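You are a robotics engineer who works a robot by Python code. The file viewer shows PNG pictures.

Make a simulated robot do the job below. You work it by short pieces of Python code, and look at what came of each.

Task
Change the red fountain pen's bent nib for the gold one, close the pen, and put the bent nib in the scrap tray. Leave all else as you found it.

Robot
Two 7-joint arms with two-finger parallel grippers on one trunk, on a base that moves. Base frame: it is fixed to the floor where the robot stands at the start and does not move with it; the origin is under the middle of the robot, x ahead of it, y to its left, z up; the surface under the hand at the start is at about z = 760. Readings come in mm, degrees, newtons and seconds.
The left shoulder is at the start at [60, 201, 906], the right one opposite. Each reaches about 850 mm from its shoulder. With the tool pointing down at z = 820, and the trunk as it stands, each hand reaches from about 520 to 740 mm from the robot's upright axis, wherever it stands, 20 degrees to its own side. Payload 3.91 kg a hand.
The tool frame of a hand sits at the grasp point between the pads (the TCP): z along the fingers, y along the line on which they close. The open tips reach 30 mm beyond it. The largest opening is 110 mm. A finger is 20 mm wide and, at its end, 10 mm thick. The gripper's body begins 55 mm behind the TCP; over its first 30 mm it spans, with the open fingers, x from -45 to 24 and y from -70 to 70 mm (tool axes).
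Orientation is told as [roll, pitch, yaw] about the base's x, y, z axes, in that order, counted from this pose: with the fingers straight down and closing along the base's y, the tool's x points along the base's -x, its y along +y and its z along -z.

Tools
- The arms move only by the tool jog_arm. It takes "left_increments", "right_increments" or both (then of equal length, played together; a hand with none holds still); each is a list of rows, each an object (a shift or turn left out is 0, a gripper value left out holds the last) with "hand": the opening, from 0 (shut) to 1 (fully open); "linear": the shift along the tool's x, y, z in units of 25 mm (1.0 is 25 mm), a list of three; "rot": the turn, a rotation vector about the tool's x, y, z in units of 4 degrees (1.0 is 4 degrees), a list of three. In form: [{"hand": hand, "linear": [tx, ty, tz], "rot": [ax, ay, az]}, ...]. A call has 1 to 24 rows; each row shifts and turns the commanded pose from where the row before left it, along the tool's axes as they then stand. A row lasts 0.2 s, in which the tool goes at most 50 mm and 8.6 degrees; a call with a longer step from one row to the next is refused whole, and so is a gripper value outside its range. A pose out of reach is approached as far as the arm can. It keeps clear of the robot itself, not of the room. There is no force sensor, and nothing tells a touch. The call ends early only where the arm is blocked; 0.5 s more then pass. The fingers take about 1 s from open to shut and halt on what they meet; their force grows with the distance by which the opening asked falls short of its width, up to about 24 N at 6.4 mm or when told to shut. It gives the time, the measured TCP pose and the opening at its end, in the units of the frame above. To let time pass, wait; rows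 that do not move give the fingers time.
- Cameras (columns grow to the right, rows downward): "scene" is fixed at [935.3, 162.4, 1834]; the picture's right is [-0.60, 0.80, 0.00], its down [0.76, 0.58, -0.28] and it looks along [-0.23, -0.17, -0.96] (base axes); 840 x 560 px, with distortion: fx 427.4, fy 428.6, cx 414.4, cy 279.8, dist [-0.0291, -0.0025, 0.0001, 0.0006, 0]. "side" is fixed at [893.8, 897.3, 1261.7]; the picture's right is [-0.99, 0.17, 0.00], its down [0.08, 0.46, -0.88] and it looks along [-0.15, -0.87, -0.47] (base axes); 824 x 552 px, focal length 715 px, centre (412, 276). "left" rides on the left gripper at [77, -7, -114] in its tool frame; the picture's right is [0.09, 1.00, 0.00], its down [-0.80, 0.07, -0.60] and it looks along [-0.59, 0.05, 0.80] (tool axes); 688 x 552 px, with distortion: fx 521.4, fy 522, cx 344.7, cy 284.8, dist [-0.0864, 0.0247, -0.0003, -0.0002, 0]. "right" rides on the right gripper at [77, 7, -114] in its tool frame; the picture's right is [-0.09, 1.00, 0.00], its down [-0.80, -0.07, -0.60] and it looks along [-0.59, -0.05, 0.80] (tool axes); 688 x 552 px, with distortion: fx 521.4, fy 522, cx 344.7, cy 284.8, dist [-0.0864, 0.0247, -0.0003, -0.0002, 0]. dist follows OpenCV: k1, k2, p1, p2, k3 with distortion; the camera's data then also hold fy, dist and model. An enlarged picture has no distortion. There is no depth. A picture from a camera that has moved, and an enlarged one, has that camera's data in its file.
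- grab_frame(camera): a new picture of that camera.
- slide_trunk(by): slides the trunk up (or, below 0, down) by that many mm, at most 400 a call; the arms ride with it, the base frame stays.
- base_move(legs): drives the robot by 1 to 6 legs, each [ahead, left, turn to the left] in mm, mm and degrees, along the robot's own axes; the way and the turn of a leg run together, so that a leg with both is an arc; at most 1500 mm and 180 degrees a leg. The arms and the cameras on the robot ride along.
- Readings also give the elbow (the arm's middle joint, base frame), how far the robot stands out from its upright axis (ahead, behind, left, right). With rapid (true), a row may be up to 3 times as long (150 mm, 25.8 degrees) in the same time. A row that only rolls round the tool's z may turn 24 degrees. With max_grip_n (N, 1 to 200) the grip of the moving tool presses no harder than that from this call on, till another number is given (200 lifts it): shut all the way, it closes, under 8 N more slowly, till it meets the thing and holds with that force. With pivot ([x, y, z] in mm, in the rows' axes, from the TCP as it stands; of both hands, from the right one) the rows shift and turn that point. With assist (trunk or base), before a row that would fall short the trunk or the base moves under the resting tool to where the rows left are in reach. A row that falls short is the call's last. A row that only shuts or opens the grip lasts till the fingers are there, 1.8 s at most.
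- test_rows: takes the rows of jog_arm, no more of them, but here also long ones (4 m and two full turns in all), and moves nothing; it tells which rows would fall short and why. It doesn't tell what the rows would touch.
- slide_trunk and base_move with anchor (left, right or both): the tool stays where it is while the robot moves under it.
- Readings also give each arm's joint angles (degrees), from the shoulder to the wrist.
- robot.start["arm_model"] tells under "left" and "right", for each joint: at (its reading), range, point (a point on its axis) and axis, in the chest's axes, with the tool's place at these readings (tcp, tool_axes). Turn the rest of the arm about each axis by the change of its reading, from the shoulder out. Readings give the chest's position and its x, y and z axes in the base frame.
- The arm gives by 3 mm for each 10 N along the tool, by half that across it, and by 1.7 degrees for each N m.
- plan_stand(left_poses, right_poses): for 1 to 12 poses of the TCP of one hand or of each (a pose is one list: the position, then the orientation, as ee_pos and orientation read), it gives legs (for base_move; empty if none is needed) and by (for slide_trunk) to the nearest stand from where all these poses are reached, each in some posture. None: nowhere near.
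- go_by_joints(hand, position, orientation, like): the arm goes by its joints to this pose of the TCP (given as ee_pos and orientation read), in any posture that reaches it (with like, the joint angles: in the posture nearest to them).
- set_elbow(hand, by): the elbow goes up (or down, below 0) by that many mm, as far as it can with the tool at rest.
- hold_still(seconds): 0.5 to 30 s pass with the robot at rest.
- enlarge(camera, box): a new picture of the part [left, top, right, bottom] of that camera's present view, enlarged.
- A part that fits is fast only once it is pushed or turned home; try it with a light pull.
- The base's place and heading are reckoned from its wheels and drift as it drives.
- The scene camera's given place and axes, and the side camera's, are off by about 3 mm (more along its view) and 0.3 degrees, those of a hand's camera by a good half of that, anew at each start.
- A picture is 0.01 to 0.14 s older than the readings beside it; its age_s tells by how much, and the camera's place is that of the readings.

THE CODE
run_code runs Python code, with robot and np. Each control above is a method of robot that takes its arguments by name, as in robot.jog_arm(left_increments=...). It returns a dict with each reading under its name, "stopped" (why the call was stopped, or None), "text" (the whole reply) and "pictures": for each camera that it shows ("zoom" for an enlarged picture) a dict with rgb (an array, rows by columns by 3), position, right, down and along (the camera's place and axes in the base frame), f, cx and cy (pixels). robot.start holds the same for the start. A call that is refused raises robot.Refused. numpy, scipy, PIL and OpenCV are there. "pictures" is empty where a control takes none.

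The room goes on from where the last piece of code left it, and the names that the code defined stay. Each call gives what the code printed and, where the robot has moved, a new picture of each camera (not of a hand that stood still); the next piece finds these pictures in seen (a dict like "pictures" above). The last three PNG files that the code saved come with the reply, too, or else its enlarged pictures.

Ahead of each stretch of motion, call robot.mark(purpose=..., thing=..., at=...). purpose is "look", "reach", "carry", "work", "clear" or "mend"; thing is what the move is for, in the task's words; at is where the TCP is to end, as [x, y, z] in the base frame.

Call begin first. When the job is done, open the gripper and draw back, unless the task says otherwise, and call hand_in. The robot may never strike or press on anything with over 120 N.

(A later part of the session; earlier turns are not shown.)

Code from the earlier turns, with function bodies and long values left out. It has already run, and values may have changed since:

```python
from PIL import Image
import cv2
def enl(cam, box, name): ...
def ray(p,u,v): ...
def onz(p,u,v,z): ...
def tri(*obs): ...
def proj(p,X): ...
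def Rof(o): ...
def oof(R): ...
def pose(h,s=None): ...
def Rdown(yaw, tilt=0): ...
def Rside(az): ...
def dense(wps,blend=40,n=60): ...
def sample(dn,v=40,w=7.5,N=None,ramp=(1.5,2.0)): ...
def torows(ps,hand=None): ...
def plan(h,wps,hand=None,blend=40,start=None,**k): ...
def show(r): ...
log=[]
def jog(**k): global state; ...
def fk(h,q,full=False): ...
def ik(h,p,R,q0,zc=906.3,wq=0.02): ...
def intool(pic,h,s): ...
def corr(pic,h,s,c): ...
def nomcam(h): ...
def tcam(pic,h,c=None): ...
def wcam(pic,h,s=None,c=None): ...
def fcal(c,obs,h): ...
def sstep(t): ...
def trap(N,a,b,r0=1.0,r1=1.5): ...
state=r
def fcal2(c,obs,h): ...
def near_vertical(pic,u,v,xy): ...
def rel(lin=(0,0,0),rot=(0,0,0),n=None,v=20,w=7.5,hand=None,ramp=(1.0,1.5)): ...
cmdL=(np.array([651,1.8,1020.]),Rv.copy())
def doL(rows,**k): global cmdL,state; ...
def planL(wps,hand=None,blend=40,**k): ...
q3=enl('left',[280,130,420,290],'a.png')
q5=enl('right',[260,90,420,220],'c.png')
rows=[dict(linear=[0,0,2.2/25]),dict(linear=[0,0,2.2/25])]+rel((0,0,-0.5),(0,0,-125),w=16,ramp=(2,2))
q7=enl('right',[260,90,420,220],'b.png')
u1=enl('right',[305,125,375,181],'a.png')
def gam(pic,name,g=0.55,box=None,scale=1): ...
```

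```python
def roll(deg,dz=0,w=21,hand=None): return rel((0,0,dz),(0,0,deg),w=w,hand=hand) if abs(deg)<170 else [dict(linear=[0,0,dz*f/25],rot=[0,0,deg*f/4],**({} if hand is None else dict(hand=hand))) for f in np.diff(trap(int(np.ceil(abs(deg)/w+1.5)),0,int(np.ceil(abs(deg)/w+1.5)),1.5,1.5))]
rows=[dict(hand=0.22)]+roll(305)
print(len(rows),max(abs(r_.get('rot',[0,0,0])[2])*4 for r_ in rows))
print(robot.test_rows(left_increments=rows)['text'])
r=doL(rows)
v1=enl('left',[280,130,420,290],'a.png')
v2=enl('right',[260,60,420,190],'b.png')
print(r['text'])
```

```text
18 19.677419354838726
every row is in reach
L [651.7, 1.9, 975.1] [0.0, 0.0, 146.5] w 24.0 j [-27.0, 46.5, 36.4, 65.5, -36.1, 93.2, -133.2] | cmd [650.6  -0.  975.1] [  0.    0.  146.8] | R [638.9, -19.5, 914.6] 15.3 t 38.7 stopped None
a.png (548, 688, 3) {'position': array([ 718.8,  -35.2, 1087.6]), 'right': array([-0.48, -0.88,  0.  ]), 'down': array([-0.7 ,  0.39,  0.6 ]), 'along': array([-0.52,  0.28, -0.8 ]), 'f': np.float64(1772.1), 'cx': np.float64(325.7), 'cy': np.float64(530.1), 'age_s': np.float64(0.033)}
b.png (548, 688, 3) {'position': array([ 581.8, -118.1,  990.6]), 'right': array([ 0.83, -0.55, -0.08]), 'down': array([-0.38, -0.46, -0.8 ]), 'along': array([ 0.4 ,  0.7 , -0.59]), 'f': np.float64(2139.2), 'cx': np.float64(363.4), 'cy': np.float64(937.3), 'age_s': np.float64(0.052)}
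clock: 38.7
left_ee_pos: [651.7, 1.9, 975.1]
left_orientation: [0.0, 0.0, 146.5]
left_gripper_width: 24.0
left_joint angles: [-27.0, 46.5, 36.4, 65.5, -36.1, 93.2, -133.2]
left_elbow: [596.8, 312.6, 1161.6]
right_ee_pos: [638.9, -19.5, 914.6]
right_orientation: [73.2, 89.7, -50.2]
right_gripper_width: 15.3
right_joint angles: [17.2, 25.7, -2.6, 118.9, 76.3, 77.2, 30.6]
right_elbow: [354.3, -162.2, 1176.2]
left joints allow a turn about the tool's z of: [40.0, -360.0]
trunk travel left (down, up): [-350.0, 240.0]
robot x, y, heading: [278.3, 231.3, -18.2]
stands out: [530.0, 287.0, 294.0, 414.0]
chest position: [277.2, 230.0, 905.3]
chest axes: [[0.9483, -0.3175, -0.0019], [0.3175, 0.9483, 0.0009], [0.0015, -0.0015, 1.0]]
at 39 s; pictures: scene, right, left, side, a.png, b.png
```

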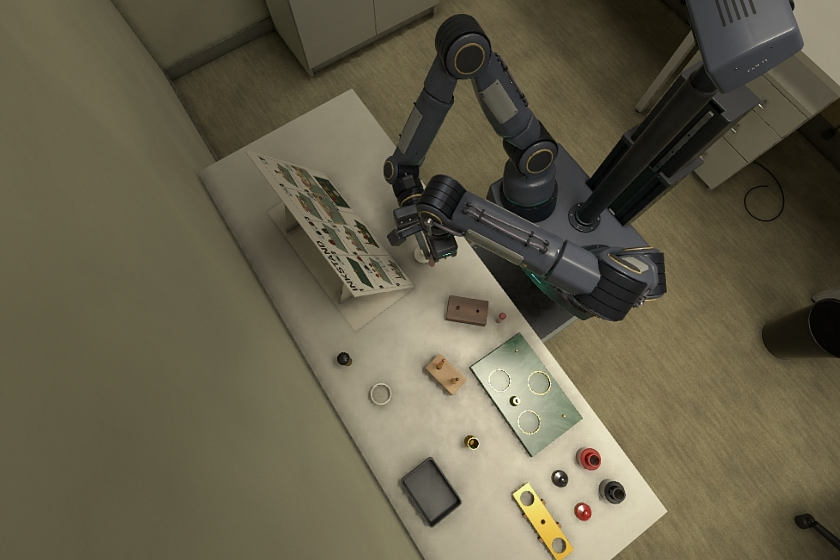

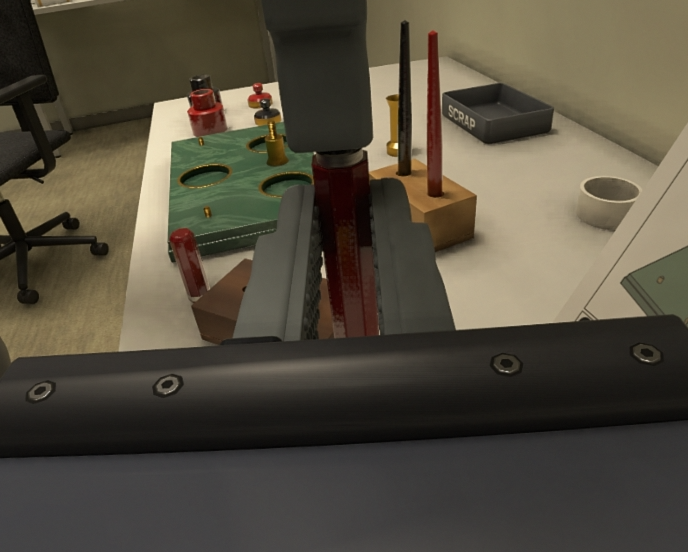

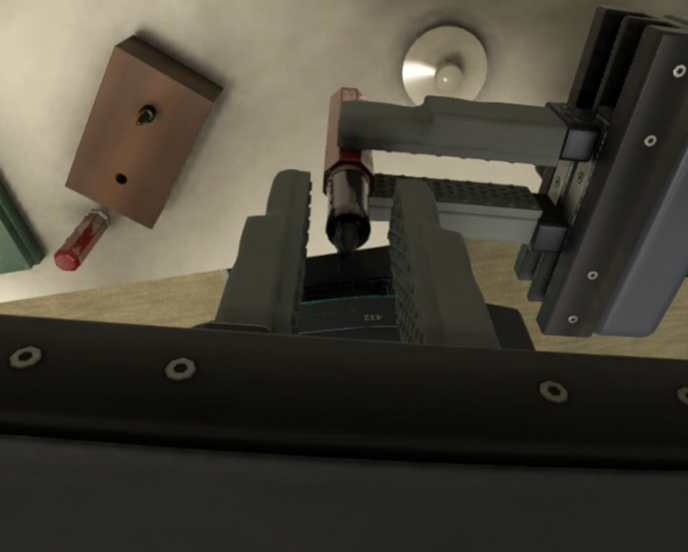

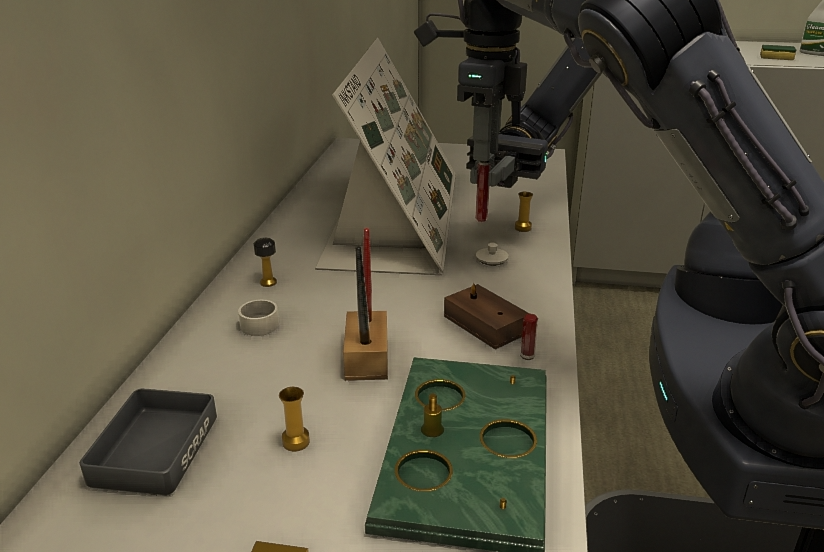

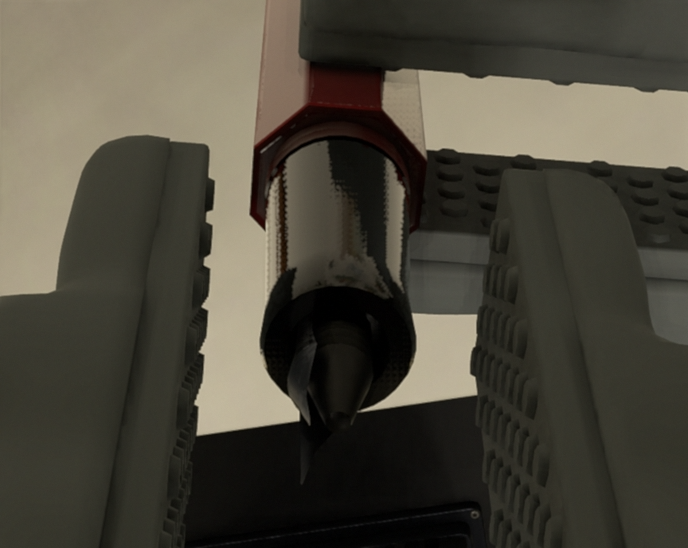

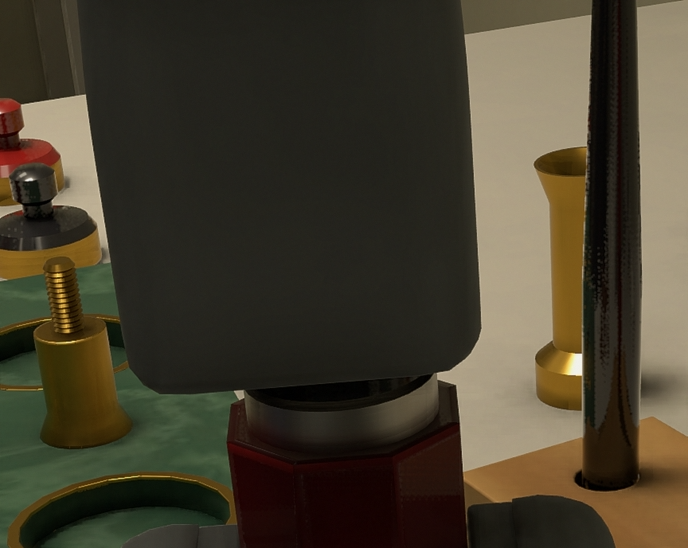

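```python
a=onz(tcam(v1,'left'),338,349,10.0);print(a)
T=tcam(v2,'right');e=[onz(T,u,v,5.5) for u,v in((122,340),(481,320))];print(e,(e[0]+e[1])/2)
r=doL([dict(linear=[1.0/25,-0.7/25,0]),dict(hand=0.0)]+roll(-305,dz=-2.6))
v3=enl('left',[280,130,420,290],'a.png')
v4=enl('right',[295,105,385,181],'b.png');gam(v4,'b.png')
```

```text
[ 2.3 -1.2 10. ]
[array([ 33.74, -11.59,   5.5 ]), array([33.12,  9.54,  5.5 ])] [33.43 -1.03  5.5 ]
L [652.3, 3.0, 977.4] [0.1, 0.1, 91.9] w 11.8 j [-60.2, 44.7, -27.9, 65.0, 3.4, 86.3, 147.2] | cmd [651.8  -0.  977.7] [ 0.   0.  91.8] | R [639.0, -19.4, 915.0] 15.3 t 43.3 stopped None
a.png (548, 688, 3) {'position': array([ 660.8,  -76.2, 1091. ]), 'right': array([-0.99, -0.12, -0.  ]), 'down': array([-0.1 ,  0.8 ,  0.59]), 'along': array([-0.07,  0.59, -0.81]), 'f': np.float64(1772.1), 'cx': np.float64(325.7), 'cy': np.float64(530.1), 'age_s': np.float64(0.04)}
b.png (548, 688, 3) {'position': array([ 580.2, -116.9,  991.5]), 'right': array([ 0.83, -0.55, -0.09]), 'down': array([-0.38, -0.46, -0.8 ]), 'along': array([ 0.4 ,  0.7 , -0.59]), 'f': np.float64(3689.4), 'cx': np.float64(377.6), 'cy': np.float64(1283.8), 'age_s': np.float64(0.026)}
at 43 s; pictures: scene, right, left, side, a.png, b.png
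```

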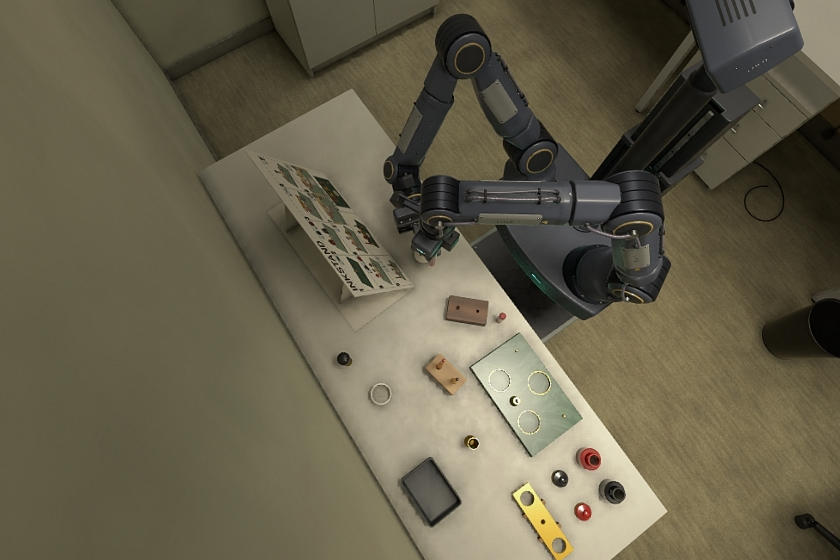

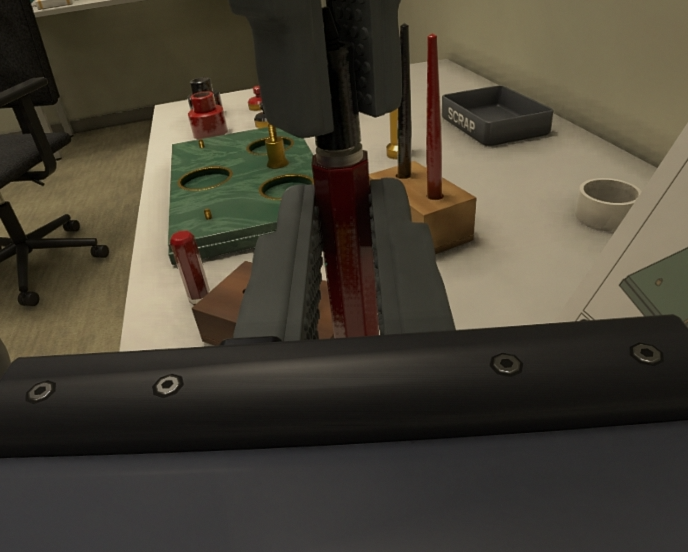

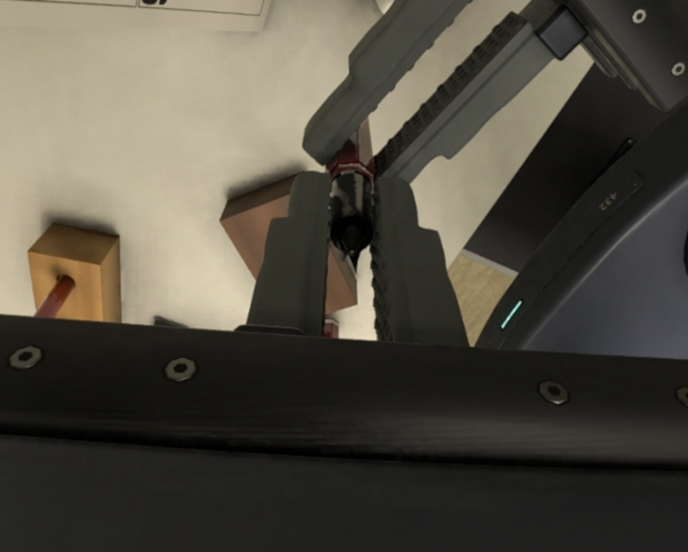

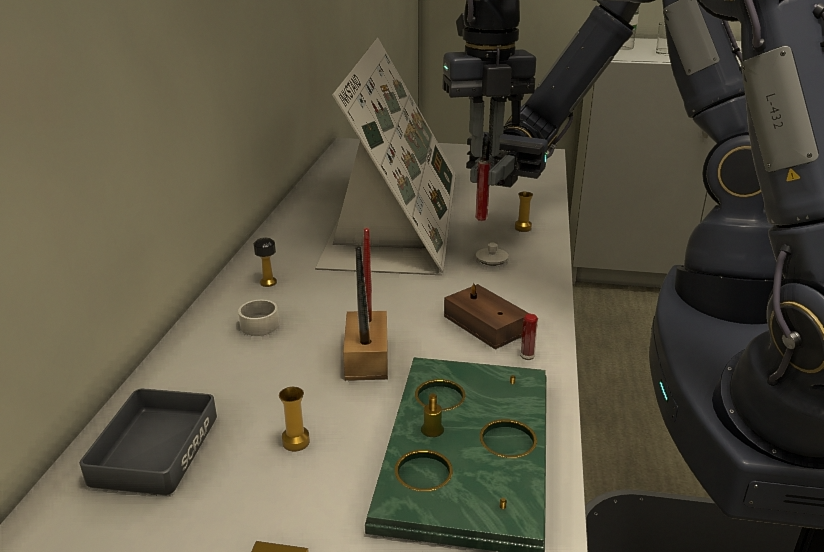

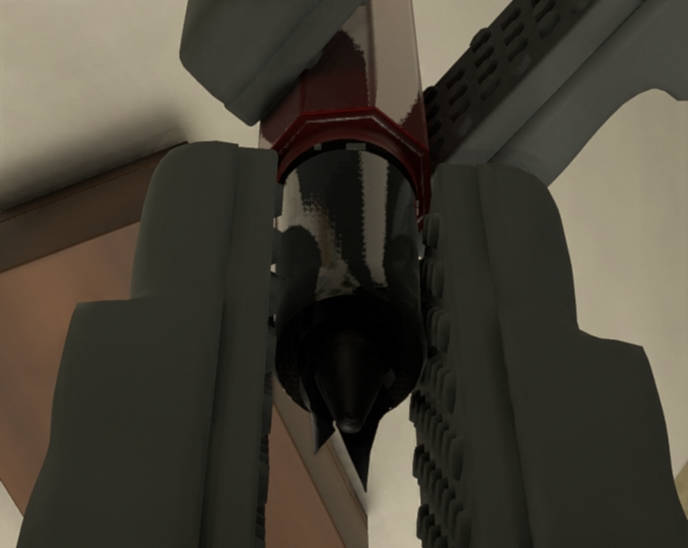

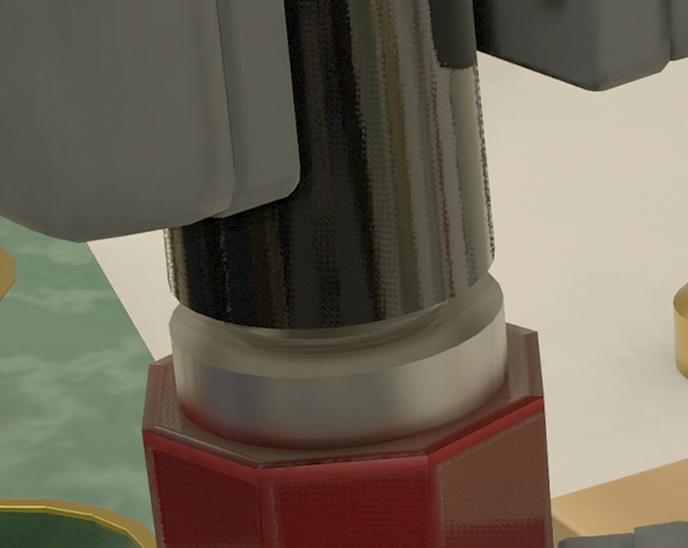

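```python
r=doL([dict(hand=0.22)]+roll(305,dz=1.2))
v5=enl('left',[280,130,420,290],'a.png')
r=doL([dict(hand=0.0)]+roll(-305,dz=-3.0))
v6=enl('right',[295,105,385,181],'b.png');gam(v6,'b.png')
v7=enl('left',[280,130,420,290],'c.png')
```

```text
L [651.6, 1.4, 975.6] [0.1, 0.1, 146.7] w 24.4 j [-27.3, 46.4, 35.6, 65.1, -35.6, 93.3, -133.6] | cmd [651.8  -0.  976.5] [  0.    0.  146.8] | R [638.6, -19.5, 914.4] 15.3 t 47.5 stopped None
a.png (548, 688, 3) {'position': array([ 719.3,  -35.5, 1089.5]), 'right': array([-0.47, -0.88,  0.  ]), 'down': array([-0.71,  0.38,  0.59]), 'along': array([-0.52,  0.28, -0.8 ]), 'f': np.float64(1772.1), 'cx': np.float64(325.7), 'cy': np.float64(530.1), 'age_s': np.float64(0.032)}
L [652.5, 2.3, 978.6] [0.0, 0.0, 92.0] w 12.1 j [-60.5, 45.0, -28.5, 64.6, 3.7, 86.7, 147.2] | cmd [651.8  -0.  979.5] [ 0.   0.  91.8] | R [638.9, -19.7, 916.1] 15.3 t 51.9 stopped None
b.png (548, 688, 3) {'position': array([ 580.2, -117. ,  991.3]), 'right': array([ 0.83, -0.55, -0.09]), 'down': array([-0.38, -0.46, -0.8 ]), 'along': array([ 0.4 ,  0.7 , -0.59]), 'f': np.float64(3689.4), 'cx': np.float64(377.6), 'cy': np.float64(1283.8), 'age_s': np.float64(0.042)}
c.png (548, 688, 3) {'position': array([ 661.4,  -76.5, 1092.7]), 'right': array([-0.99, -0.12, -0.  ]), 'down': array([-0.1,  0.8,  0.6]), 'along': array([-0.07,  0.59, -0.8 ]), 'f': np.float64(1772.1), 'cx': np.float64(325.7), 'cy': np.float64(530.1), 'age_s': np.float64(0.023)}
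at 52 s; pictures: scene, right, side, a.png, b.png, c.png
```

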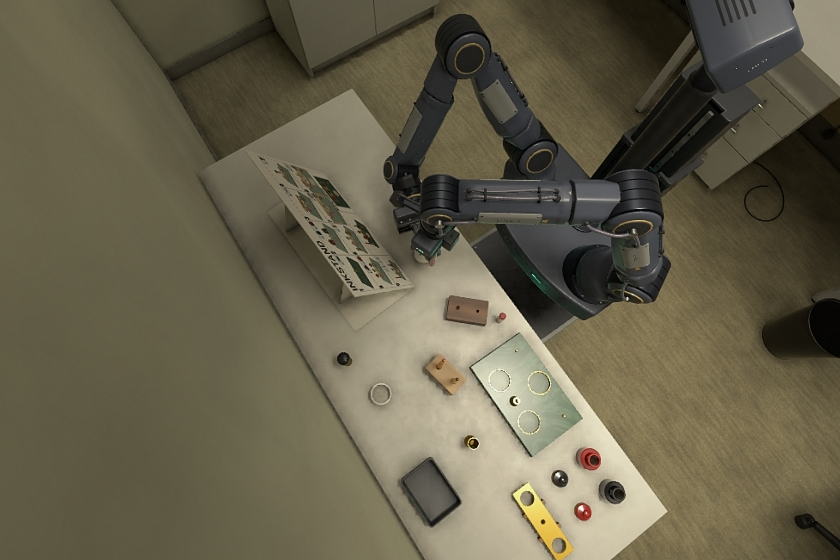

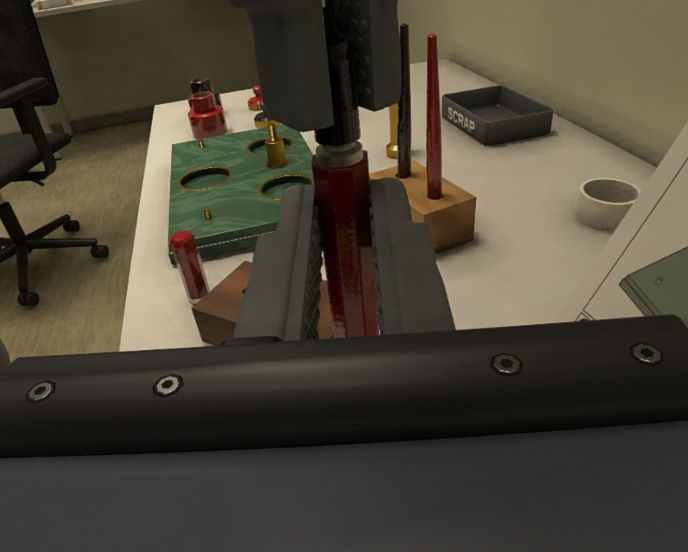

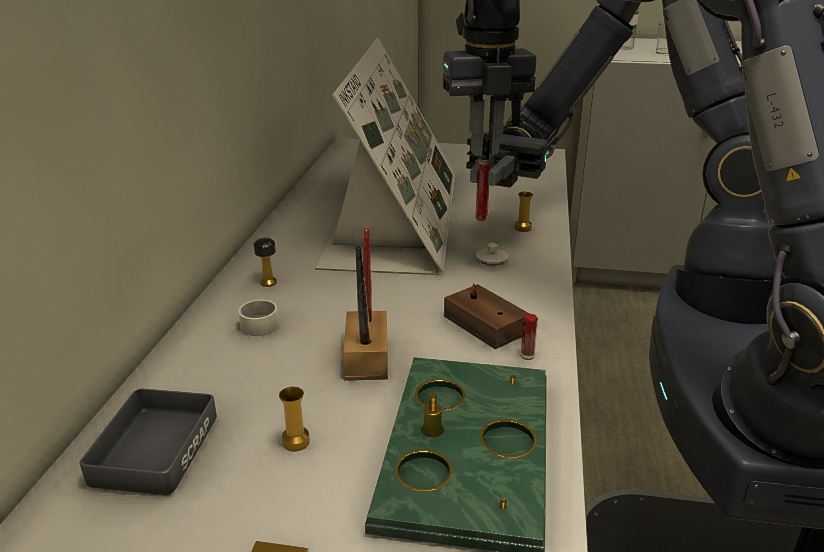

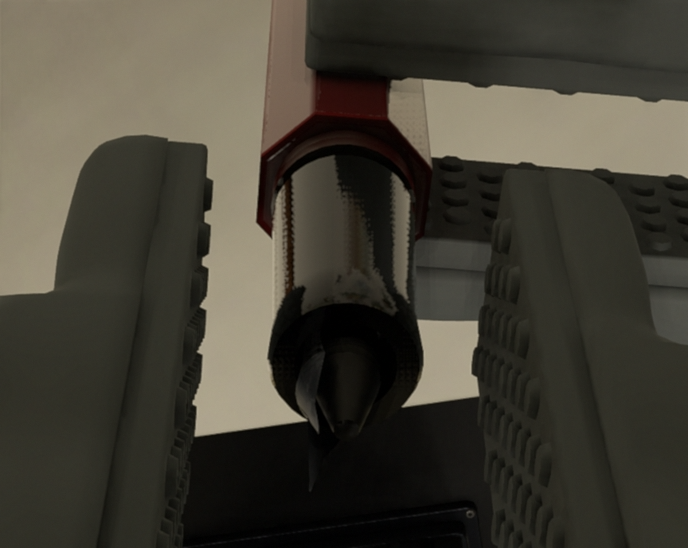

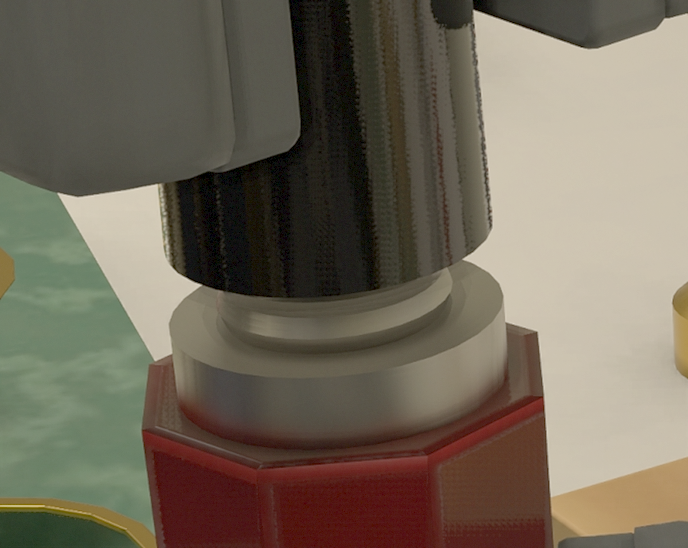

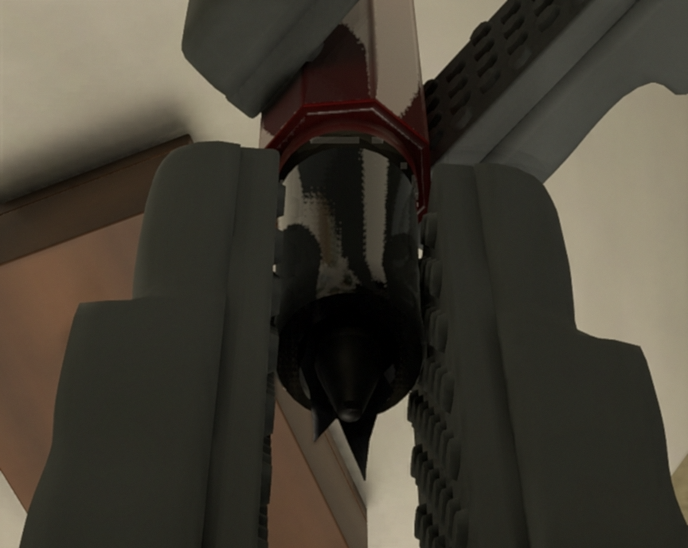

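```python
r=doL([dict(hand=0.22)]+roll(305,dz=1.7))
v8=enl('left',[280,130,420,290],'a.png')
r=doL([dict(hand=0.0)]+roll(-305,dz=-3.2))
v9=enl('right',[295,95,385,171],'b.png');gam(v9,'b.png')
v10=enl('left',[280,130,420,290],'c.png')
```

```text
L [653.2, 2.6, 978.5] [0.2, 0.1, 146.4] w 23.9 j [-27.5, 46.0, 35.3, 65.2, -35.2, 93.3, -133.9] | cmd [651.8  -0.  977.8] [  0.    0.  146.8] | R [638.8, -19.4, 914.2] 15.3 t 56.2 stopped None
a.png (548, 688, 3) {'position': array([ 720. ,  -34.3, 1093.2]), 'right': array([-0.48, -0.88,  0.  ]), 'down': array([-0.71,  0.39,  0.59]), 'along': array([-0.52,  0.28, -0.81]), 'f': np.float64(1772.1), 'cx': np.float64(325.7), 'cy': np.float64(530.1), 'age_s': np.float64(0.048)}
L [652.4, 1.9, 978.7] [0.0, 0.1, 92.0] w 12.5 j [-60.6, 44.8, -28.8, 64.6, 4.0, 86.7, 147.0] | cmd [651.8  -0.  981. ] [ 0.   0.  91.8] | R [639.2, -19.6, 916.3] 15.3 t 60.6 stopped None
b.png (548, 688, 3) {'position': array([ 580.3, -117. ,  991.4]), 'right': array([ 0.83, -0.55, -0.09]), 'down': array([-0.38, -0.46, -0.8 ]), 'along': array([ 0.4 ,  0.7 , -0.59]), 'f': np.float64(3676.8), 'cx': np.float64(377.4), 'cy': np.float64(1352.2), 'age_s': np.float64(0.025)}
c.png (548, 688, 3) {'position': array([ 661.9,  -74.5, 1093.7]), 'right': array([-0.99, -0.12,  0.  ]), 'down': array([-0.1 ,  0.8 ,  0.59]), 'along': array([-0.07,  0.59, -0.81]), 'f': np.float64(1772.1), 'cx': np.float64(325.7), 'cy': np.float64(530.1), 'age_s': np.float64(0.039)}
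at 61 s; pictures: scene, right, side, a.png, b.png, c.png
```

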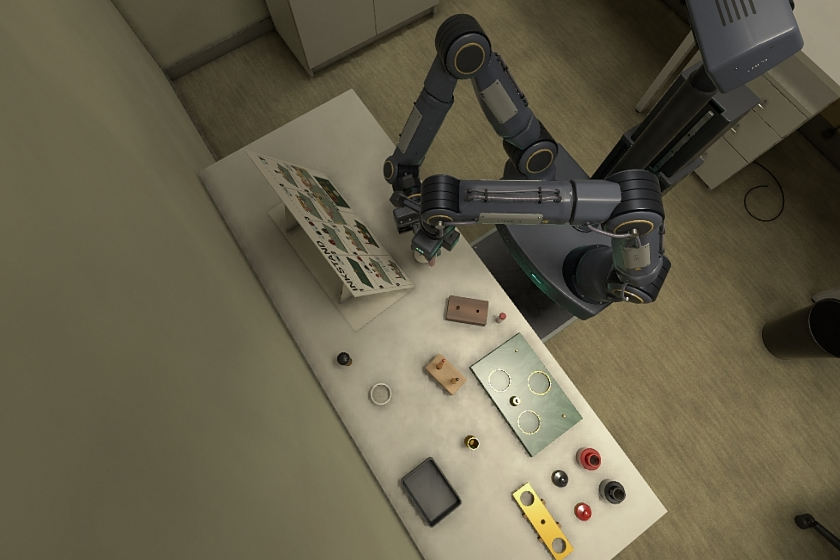

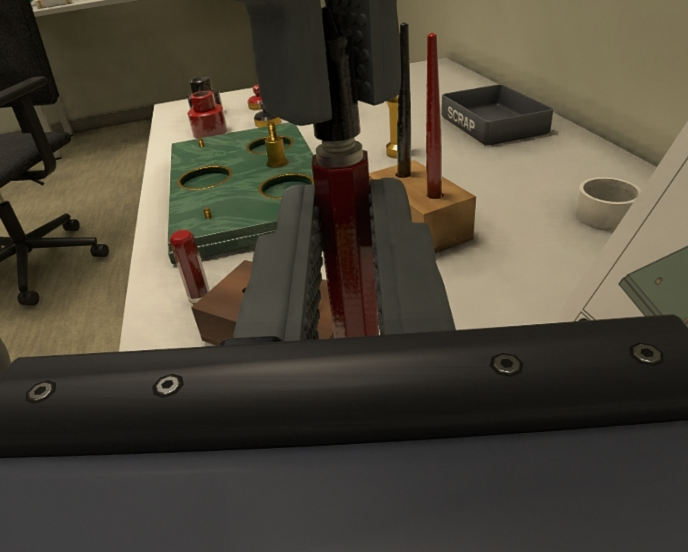

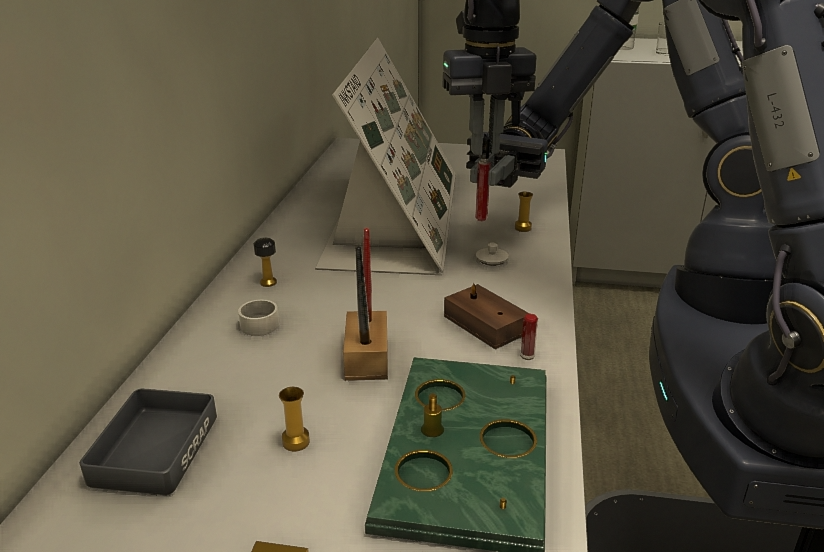

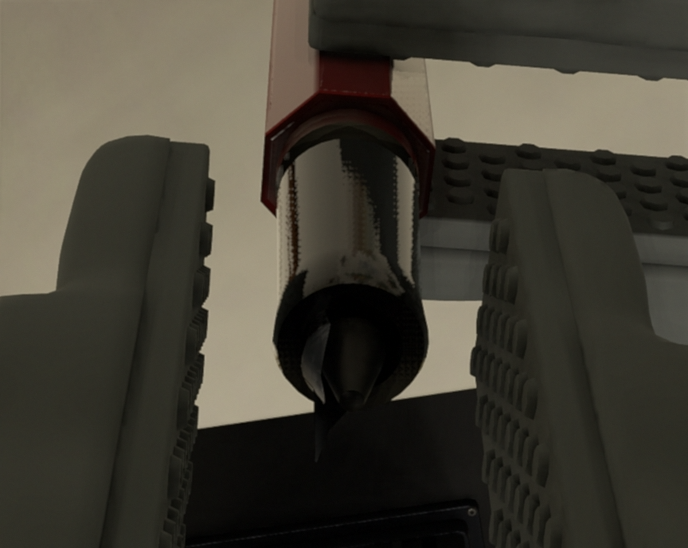

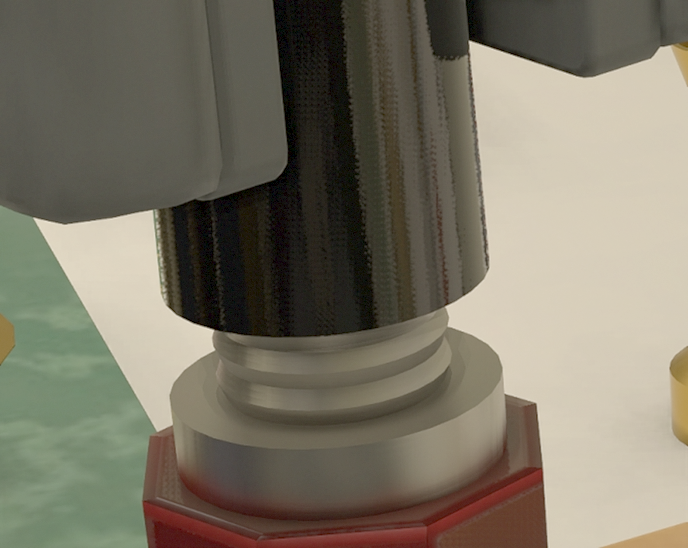

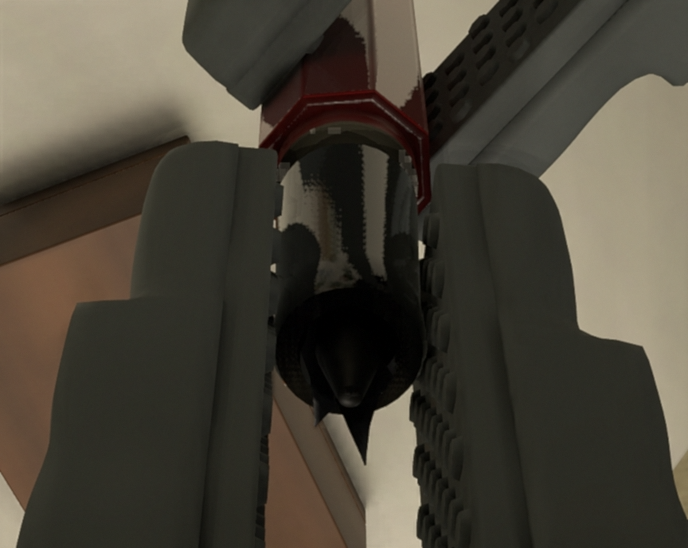

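```python
r=doL(rel((0,0,-0.8),(0,0,-46),w=14))
v11=enl('right',[295,95,385,171],'b.png');gam(v11,'b.png')
```

```text
L [653.0, 1.8, 981.6] [0.2, -0.1, 137.8] w 12.5 j [-76.2, 60.3, -72.8, 64.2, 37.2, 94.8, 172.6] | cmd [651.8  -0.  981.8] [  0.    0.  137.8] | R [639.4, -20.5, 914.9] 15.3 t 62.2 stopped None
b.png (548, 688, 3) {'position': array([ 581.4, -117.5,  990.2]), 'right': array([ 0.83, -0.55, -0.09]), 'down': array([-0.39, -0.46, -0.8 ]), 'along': array([ 0.4 ,  0.7 , -0.59]), 'f': np.float64(3676.8), 'cx': np.float64(377.4), 'cy': np.float64(1352.2), 'age_s': np.float64(0.055)}
at 62 s; pictures: scene, right, left, side, b.png
```

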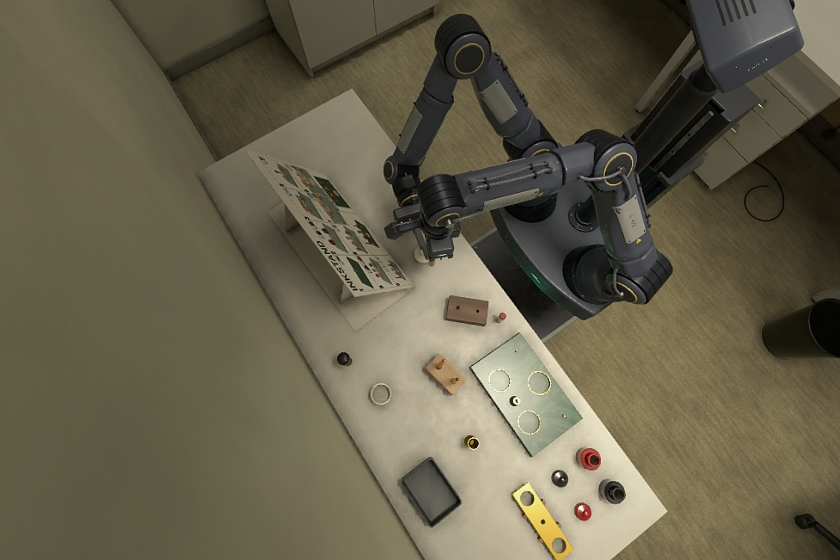

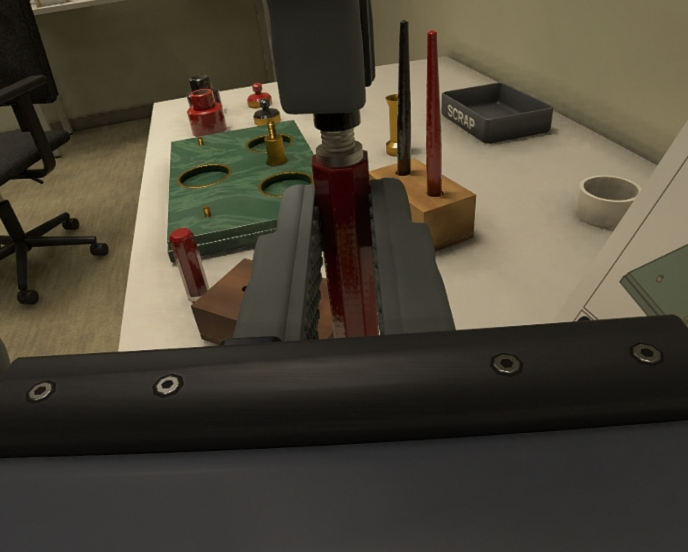

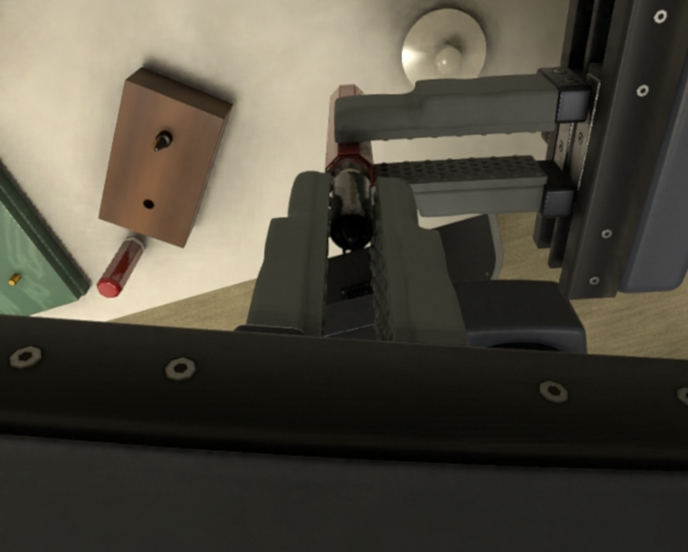

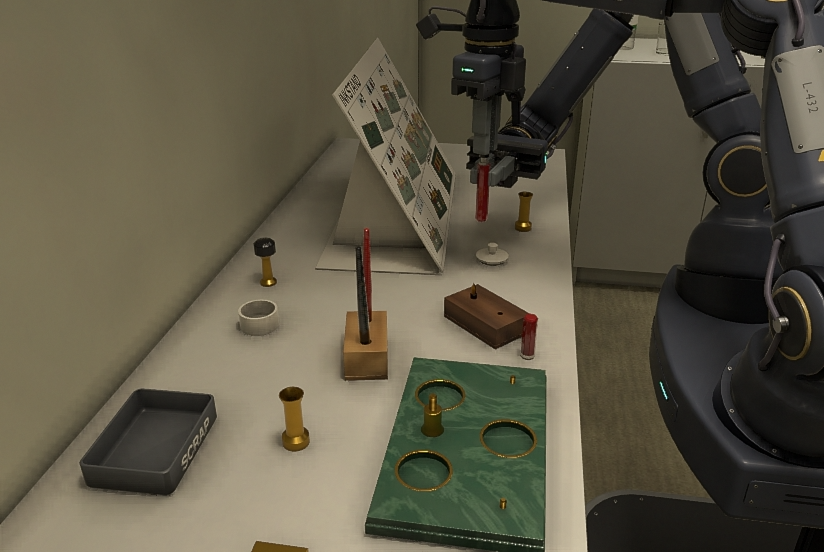

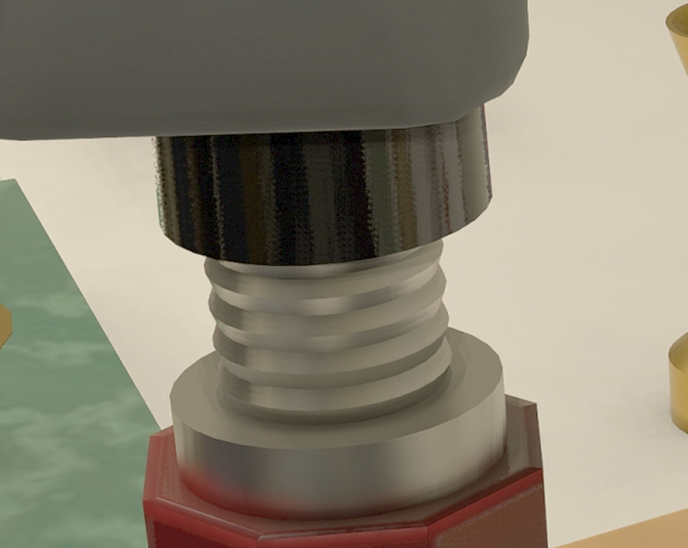

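```python
SEC_FREE=(cmdL[0].copy(),cmdL[1].copy());sSecFree=dict(state)
v12=robot.enlarge(camera='left',box=[280,130,420,290])['pictures']['zoom']
robot.mark(purpose="carry",thing="pen's grip section, to stand on the table",at=[600,115,796])
r=doL(rel((0,0,-46),v=8,ramp=(2,2)))
x1=enl('right',[260,0,420,170],'a.png');gam(x1,'a.png',0.7)
x2=enl('side',[460,115,510,175],'b.png');gam(x2,'b.png',0.7)
x3=enl('left',[280,110,420,270],'c.png');gam(x3,'c.png',0.7)
```

```text
L [652.8, 1.0, 1028.2] [0.1, -0.1, 137.8] w 12.5 j [-74.8, 61.4, -79.6, 55.3, 41.6, 104.4, 172.6] | cmd [ 651.8   -0.  1027.8] [  0.    0.  137.8] | R [639.3, -20.2, 915.1] 15.3 t 64.1 stopped None
a.png (548, 688, 3) {'position': array([ 581.3, -117.3,  990.4]), 'right': array([ 0.83, -0.55, -0.09]), 'down': array([-0.39, -0.46, -0.8 ]), 'along': array([ 0.4 ,  0.7 , -0.59]), 'f': np.float64(1614.2), 'cx': np.float64(358.8), 'cy': np.float64(904.2), 'age_s': np.float64(0.051)}
b.png (552, 824, 3) {'position': array([ 893.8,  897.3, 1261.7]), 'right': array([-0.99,  0.17,  0.  ]), 'down': array([ 0.08,  0.46, -0.88]), 'along': array([-0.15, -0.87, -0.47]), 'f': np.float64(6578.4), 'cx': np.float64(-259.6), 'cy': np.float64(1481.2), 'age_s': np.float64(0.053)}
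c.png (548, 688, 3) {'position': array([ 714.1,  -45.1, 1142.2]), 'right': array([-0.6, -0.8,  0. ]), 'down': array([-0.64,  0.49,  0.59]), 'along': array([-0.48,  0.36, -0.8 ]), 'f': np.float64(1766.3), 'cx': np.float64(325.6), 'cy': np.float64(597.9), 'age_s': np.float64(0.032)}
at 64 s; pictures: scene, right, left, side, a.png, b.png, c.png
```

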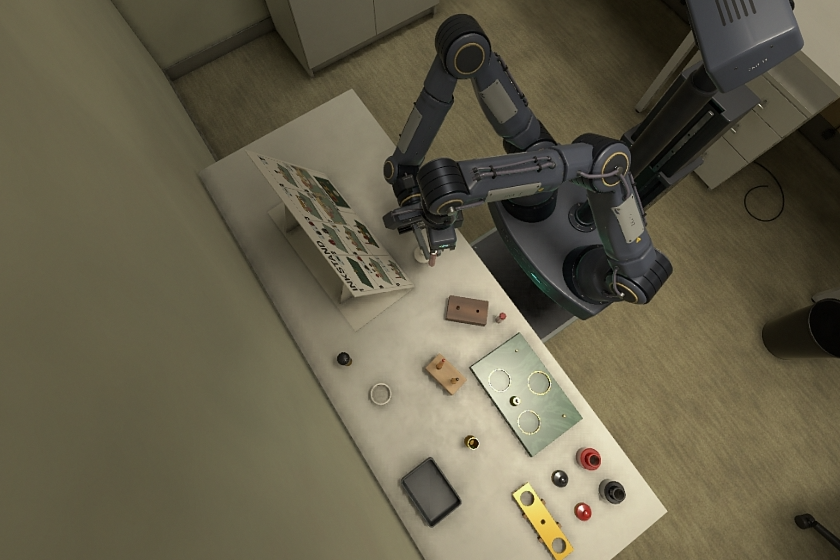

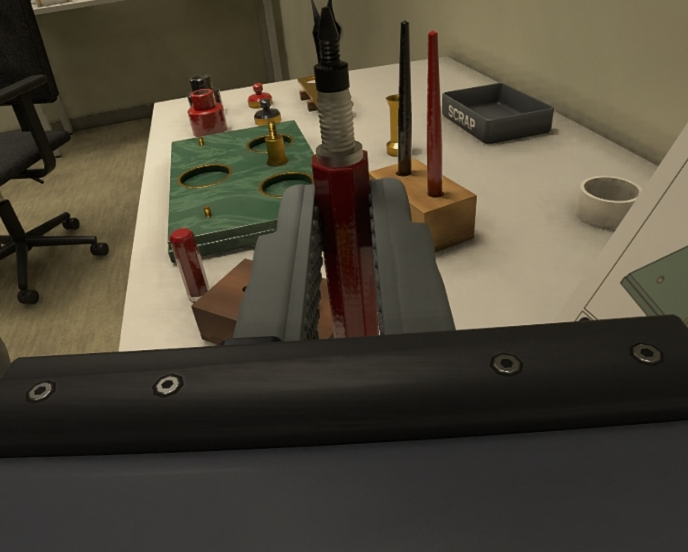

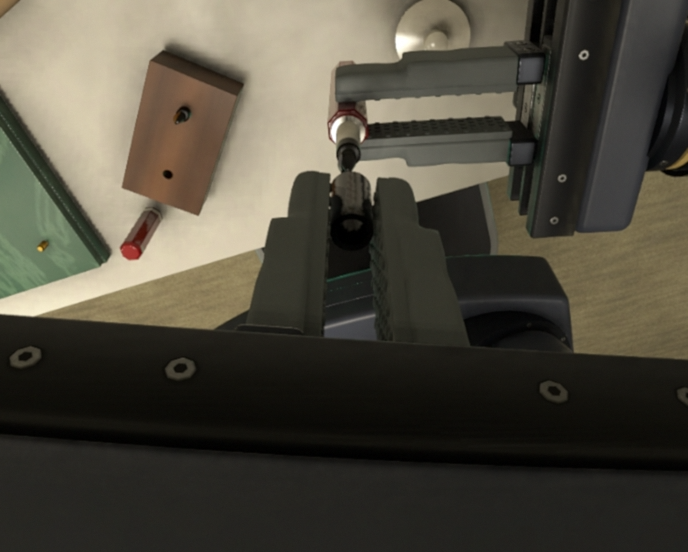

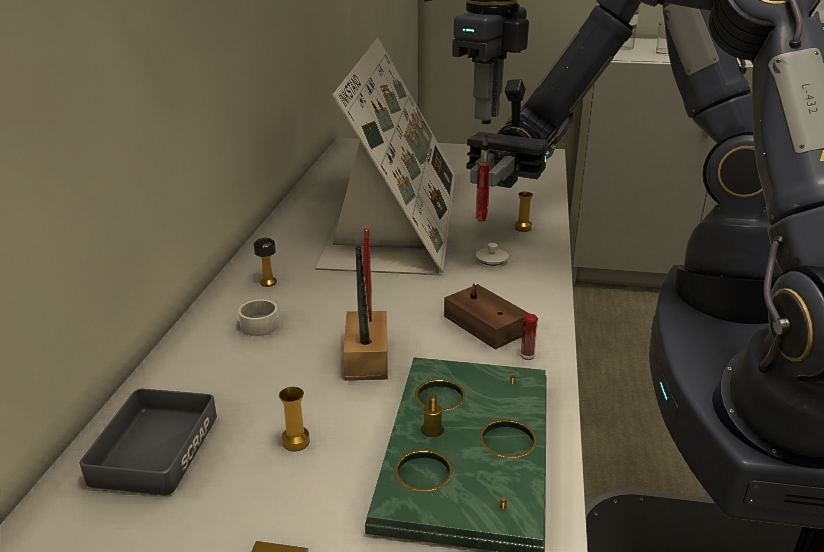

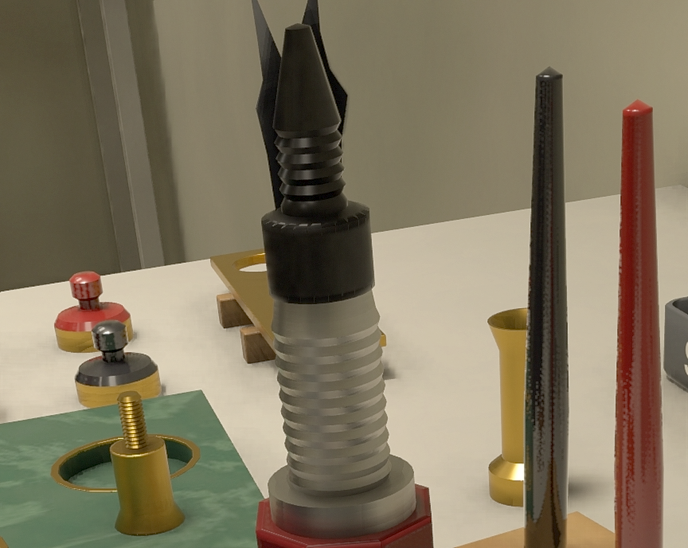

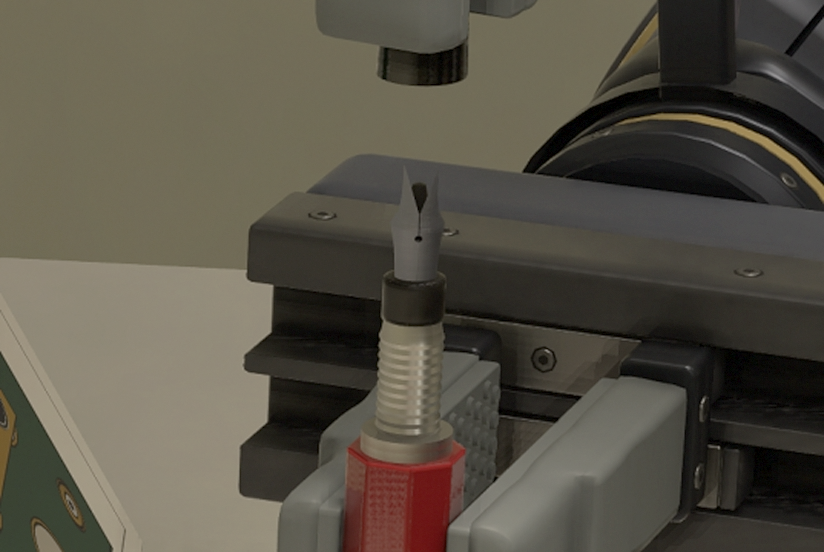

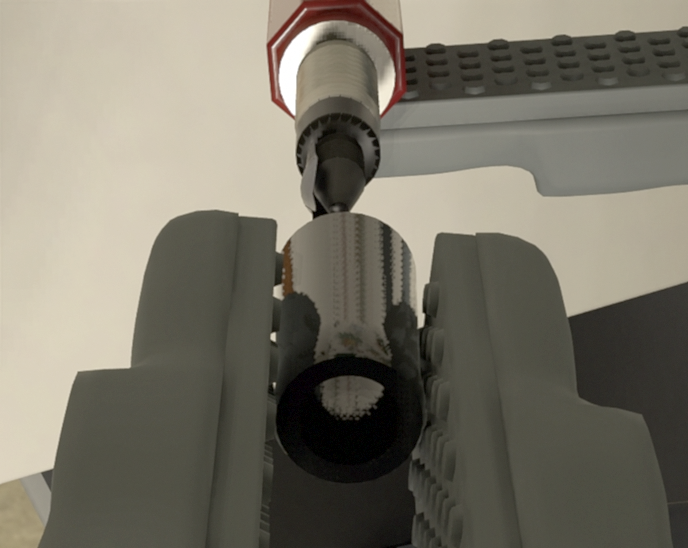

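```python
T=tcam(v11,'right');print('sec bottom',onz(T,325,264,18),'finger',onz(T,260,132,10),'ring top',onz(T,338,448,17.8))
T=tcam(x1,'right')
for n,(u,v) in dict(colTopL=(261,222),colTopR=(370,212),colBotL=(268,290),colBotR=(375,282),ringL=(268,480),ringR=(414,468)).items(): print(n,onz(T,u,v,24.5))
print('mouth in left tool',onz(tcam(x3,'left'),349,419,10.5))
def pathrows(pts,yaws,N,blend,ramp=(3,3),yaw_span=(0,1),hand=None,tilts=(0,0),tilt_span=(0,1),start=None):
    p0=(start or cmdL)[0]
    dn=dense([(p0,np.eye(3))]+[(np.array(p,float),np.eye(3)) for p in pts],blend)
    ps=sample(dn,N=N,ramp=ramp)
    f=trap(N,yaw_span[0]*N,yaw_span[1]*N,2,2);g=trap(N,tilt_span[0]*N,tilt_span[1]*N,2,2)
    out=[(ps[i][0],Rdown(yaws[0]+(yaws[1]-yaws[0])*f[i],tilts[0]+(tilts[1]-tilts[0])*g[i])) for i in range(N+1)]
    rows=torows(out,hand)
    print('max step',max(np.linalg.norm(r['linear'])*25 for r in rows).round(1),max(np.linalg.norm(r['rot'])*4 for r in rows).round(1))
    return rows,out
SECXY=np.array([600,115.])
rows,out=pathrows([(610,92,1022),(600,115,920),(600,115,802)],(137.8,-33.2),24,[60,50],ramp=(3,5),yaw_span=(0,0.92))
print([(p.round(0).tolist(),round(oof(R)[2])) for p,R in out])
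print(robot.test_rows(left_increments=rows)['text'])
```

```text
sec bottom [30.3   0.42 18.  ] finger [37.99 -1.01 10.  ] ring top [23.13  0.24 17.8 ]
colTopL [45.7  -4.42 24.5 ]
colTopR [45.7   4.65 24.5 ]
colBotL [40.22 -4.5  24.5 ]
colBotR [40.09  4.61 24.5 ]
ringL [23.54 -6.51 24.5 ]
ringR [23.52  6.82 24.5 ]
mouth in left tool [ 1.93 -0.27 10.5 ]
max step 15.5 8.5
[([652.0, -0.0, 1028.0], 138), ([651.0, 2.0, 1028.0], 136), ([648.0, 9.0, 1027.0], 129), ([642.0, 21.0, 1026.0], 121), ([636.0, 35.0, 1026.0], 112), ([629.0, 49.0, 1024.0], 104), ([623.0, 63.0, 1020.0], 95), ([617.0, 76.0, 1014.0], 87), ([612.0, 87.0, 1005.0], 78), ([609.0, 96.0, 993.0], 70), ([606.0, 101.0, 979.0], 61), ([604.0, 105.0, 964.0], 53), ([603.0, 108.0, 949.0], 44), ([602.0, 111.0, 933.0], 36), ([601.0, 112.0, 918.0], 27), ([601.0, 114.0, 903.0], 19), ([600.0, 115.0, 887.0], 10), ([600.0, 115.0, 872.0], 2), ([600.0, 115.0, 856.0], -7), ([600.0, 115.0, 841.0], -15), ([600.0, 115.0, 827.0], -24), ([600.0, 115.0, 816.0], -31), ([600.0, 115.0, 808.0], -33), ([600.0, 115.0, 804.0], -33), ([600.0, 115.0, 802.0], -33)]
every row is in reach
at 64 s; pictures: scene, side
```

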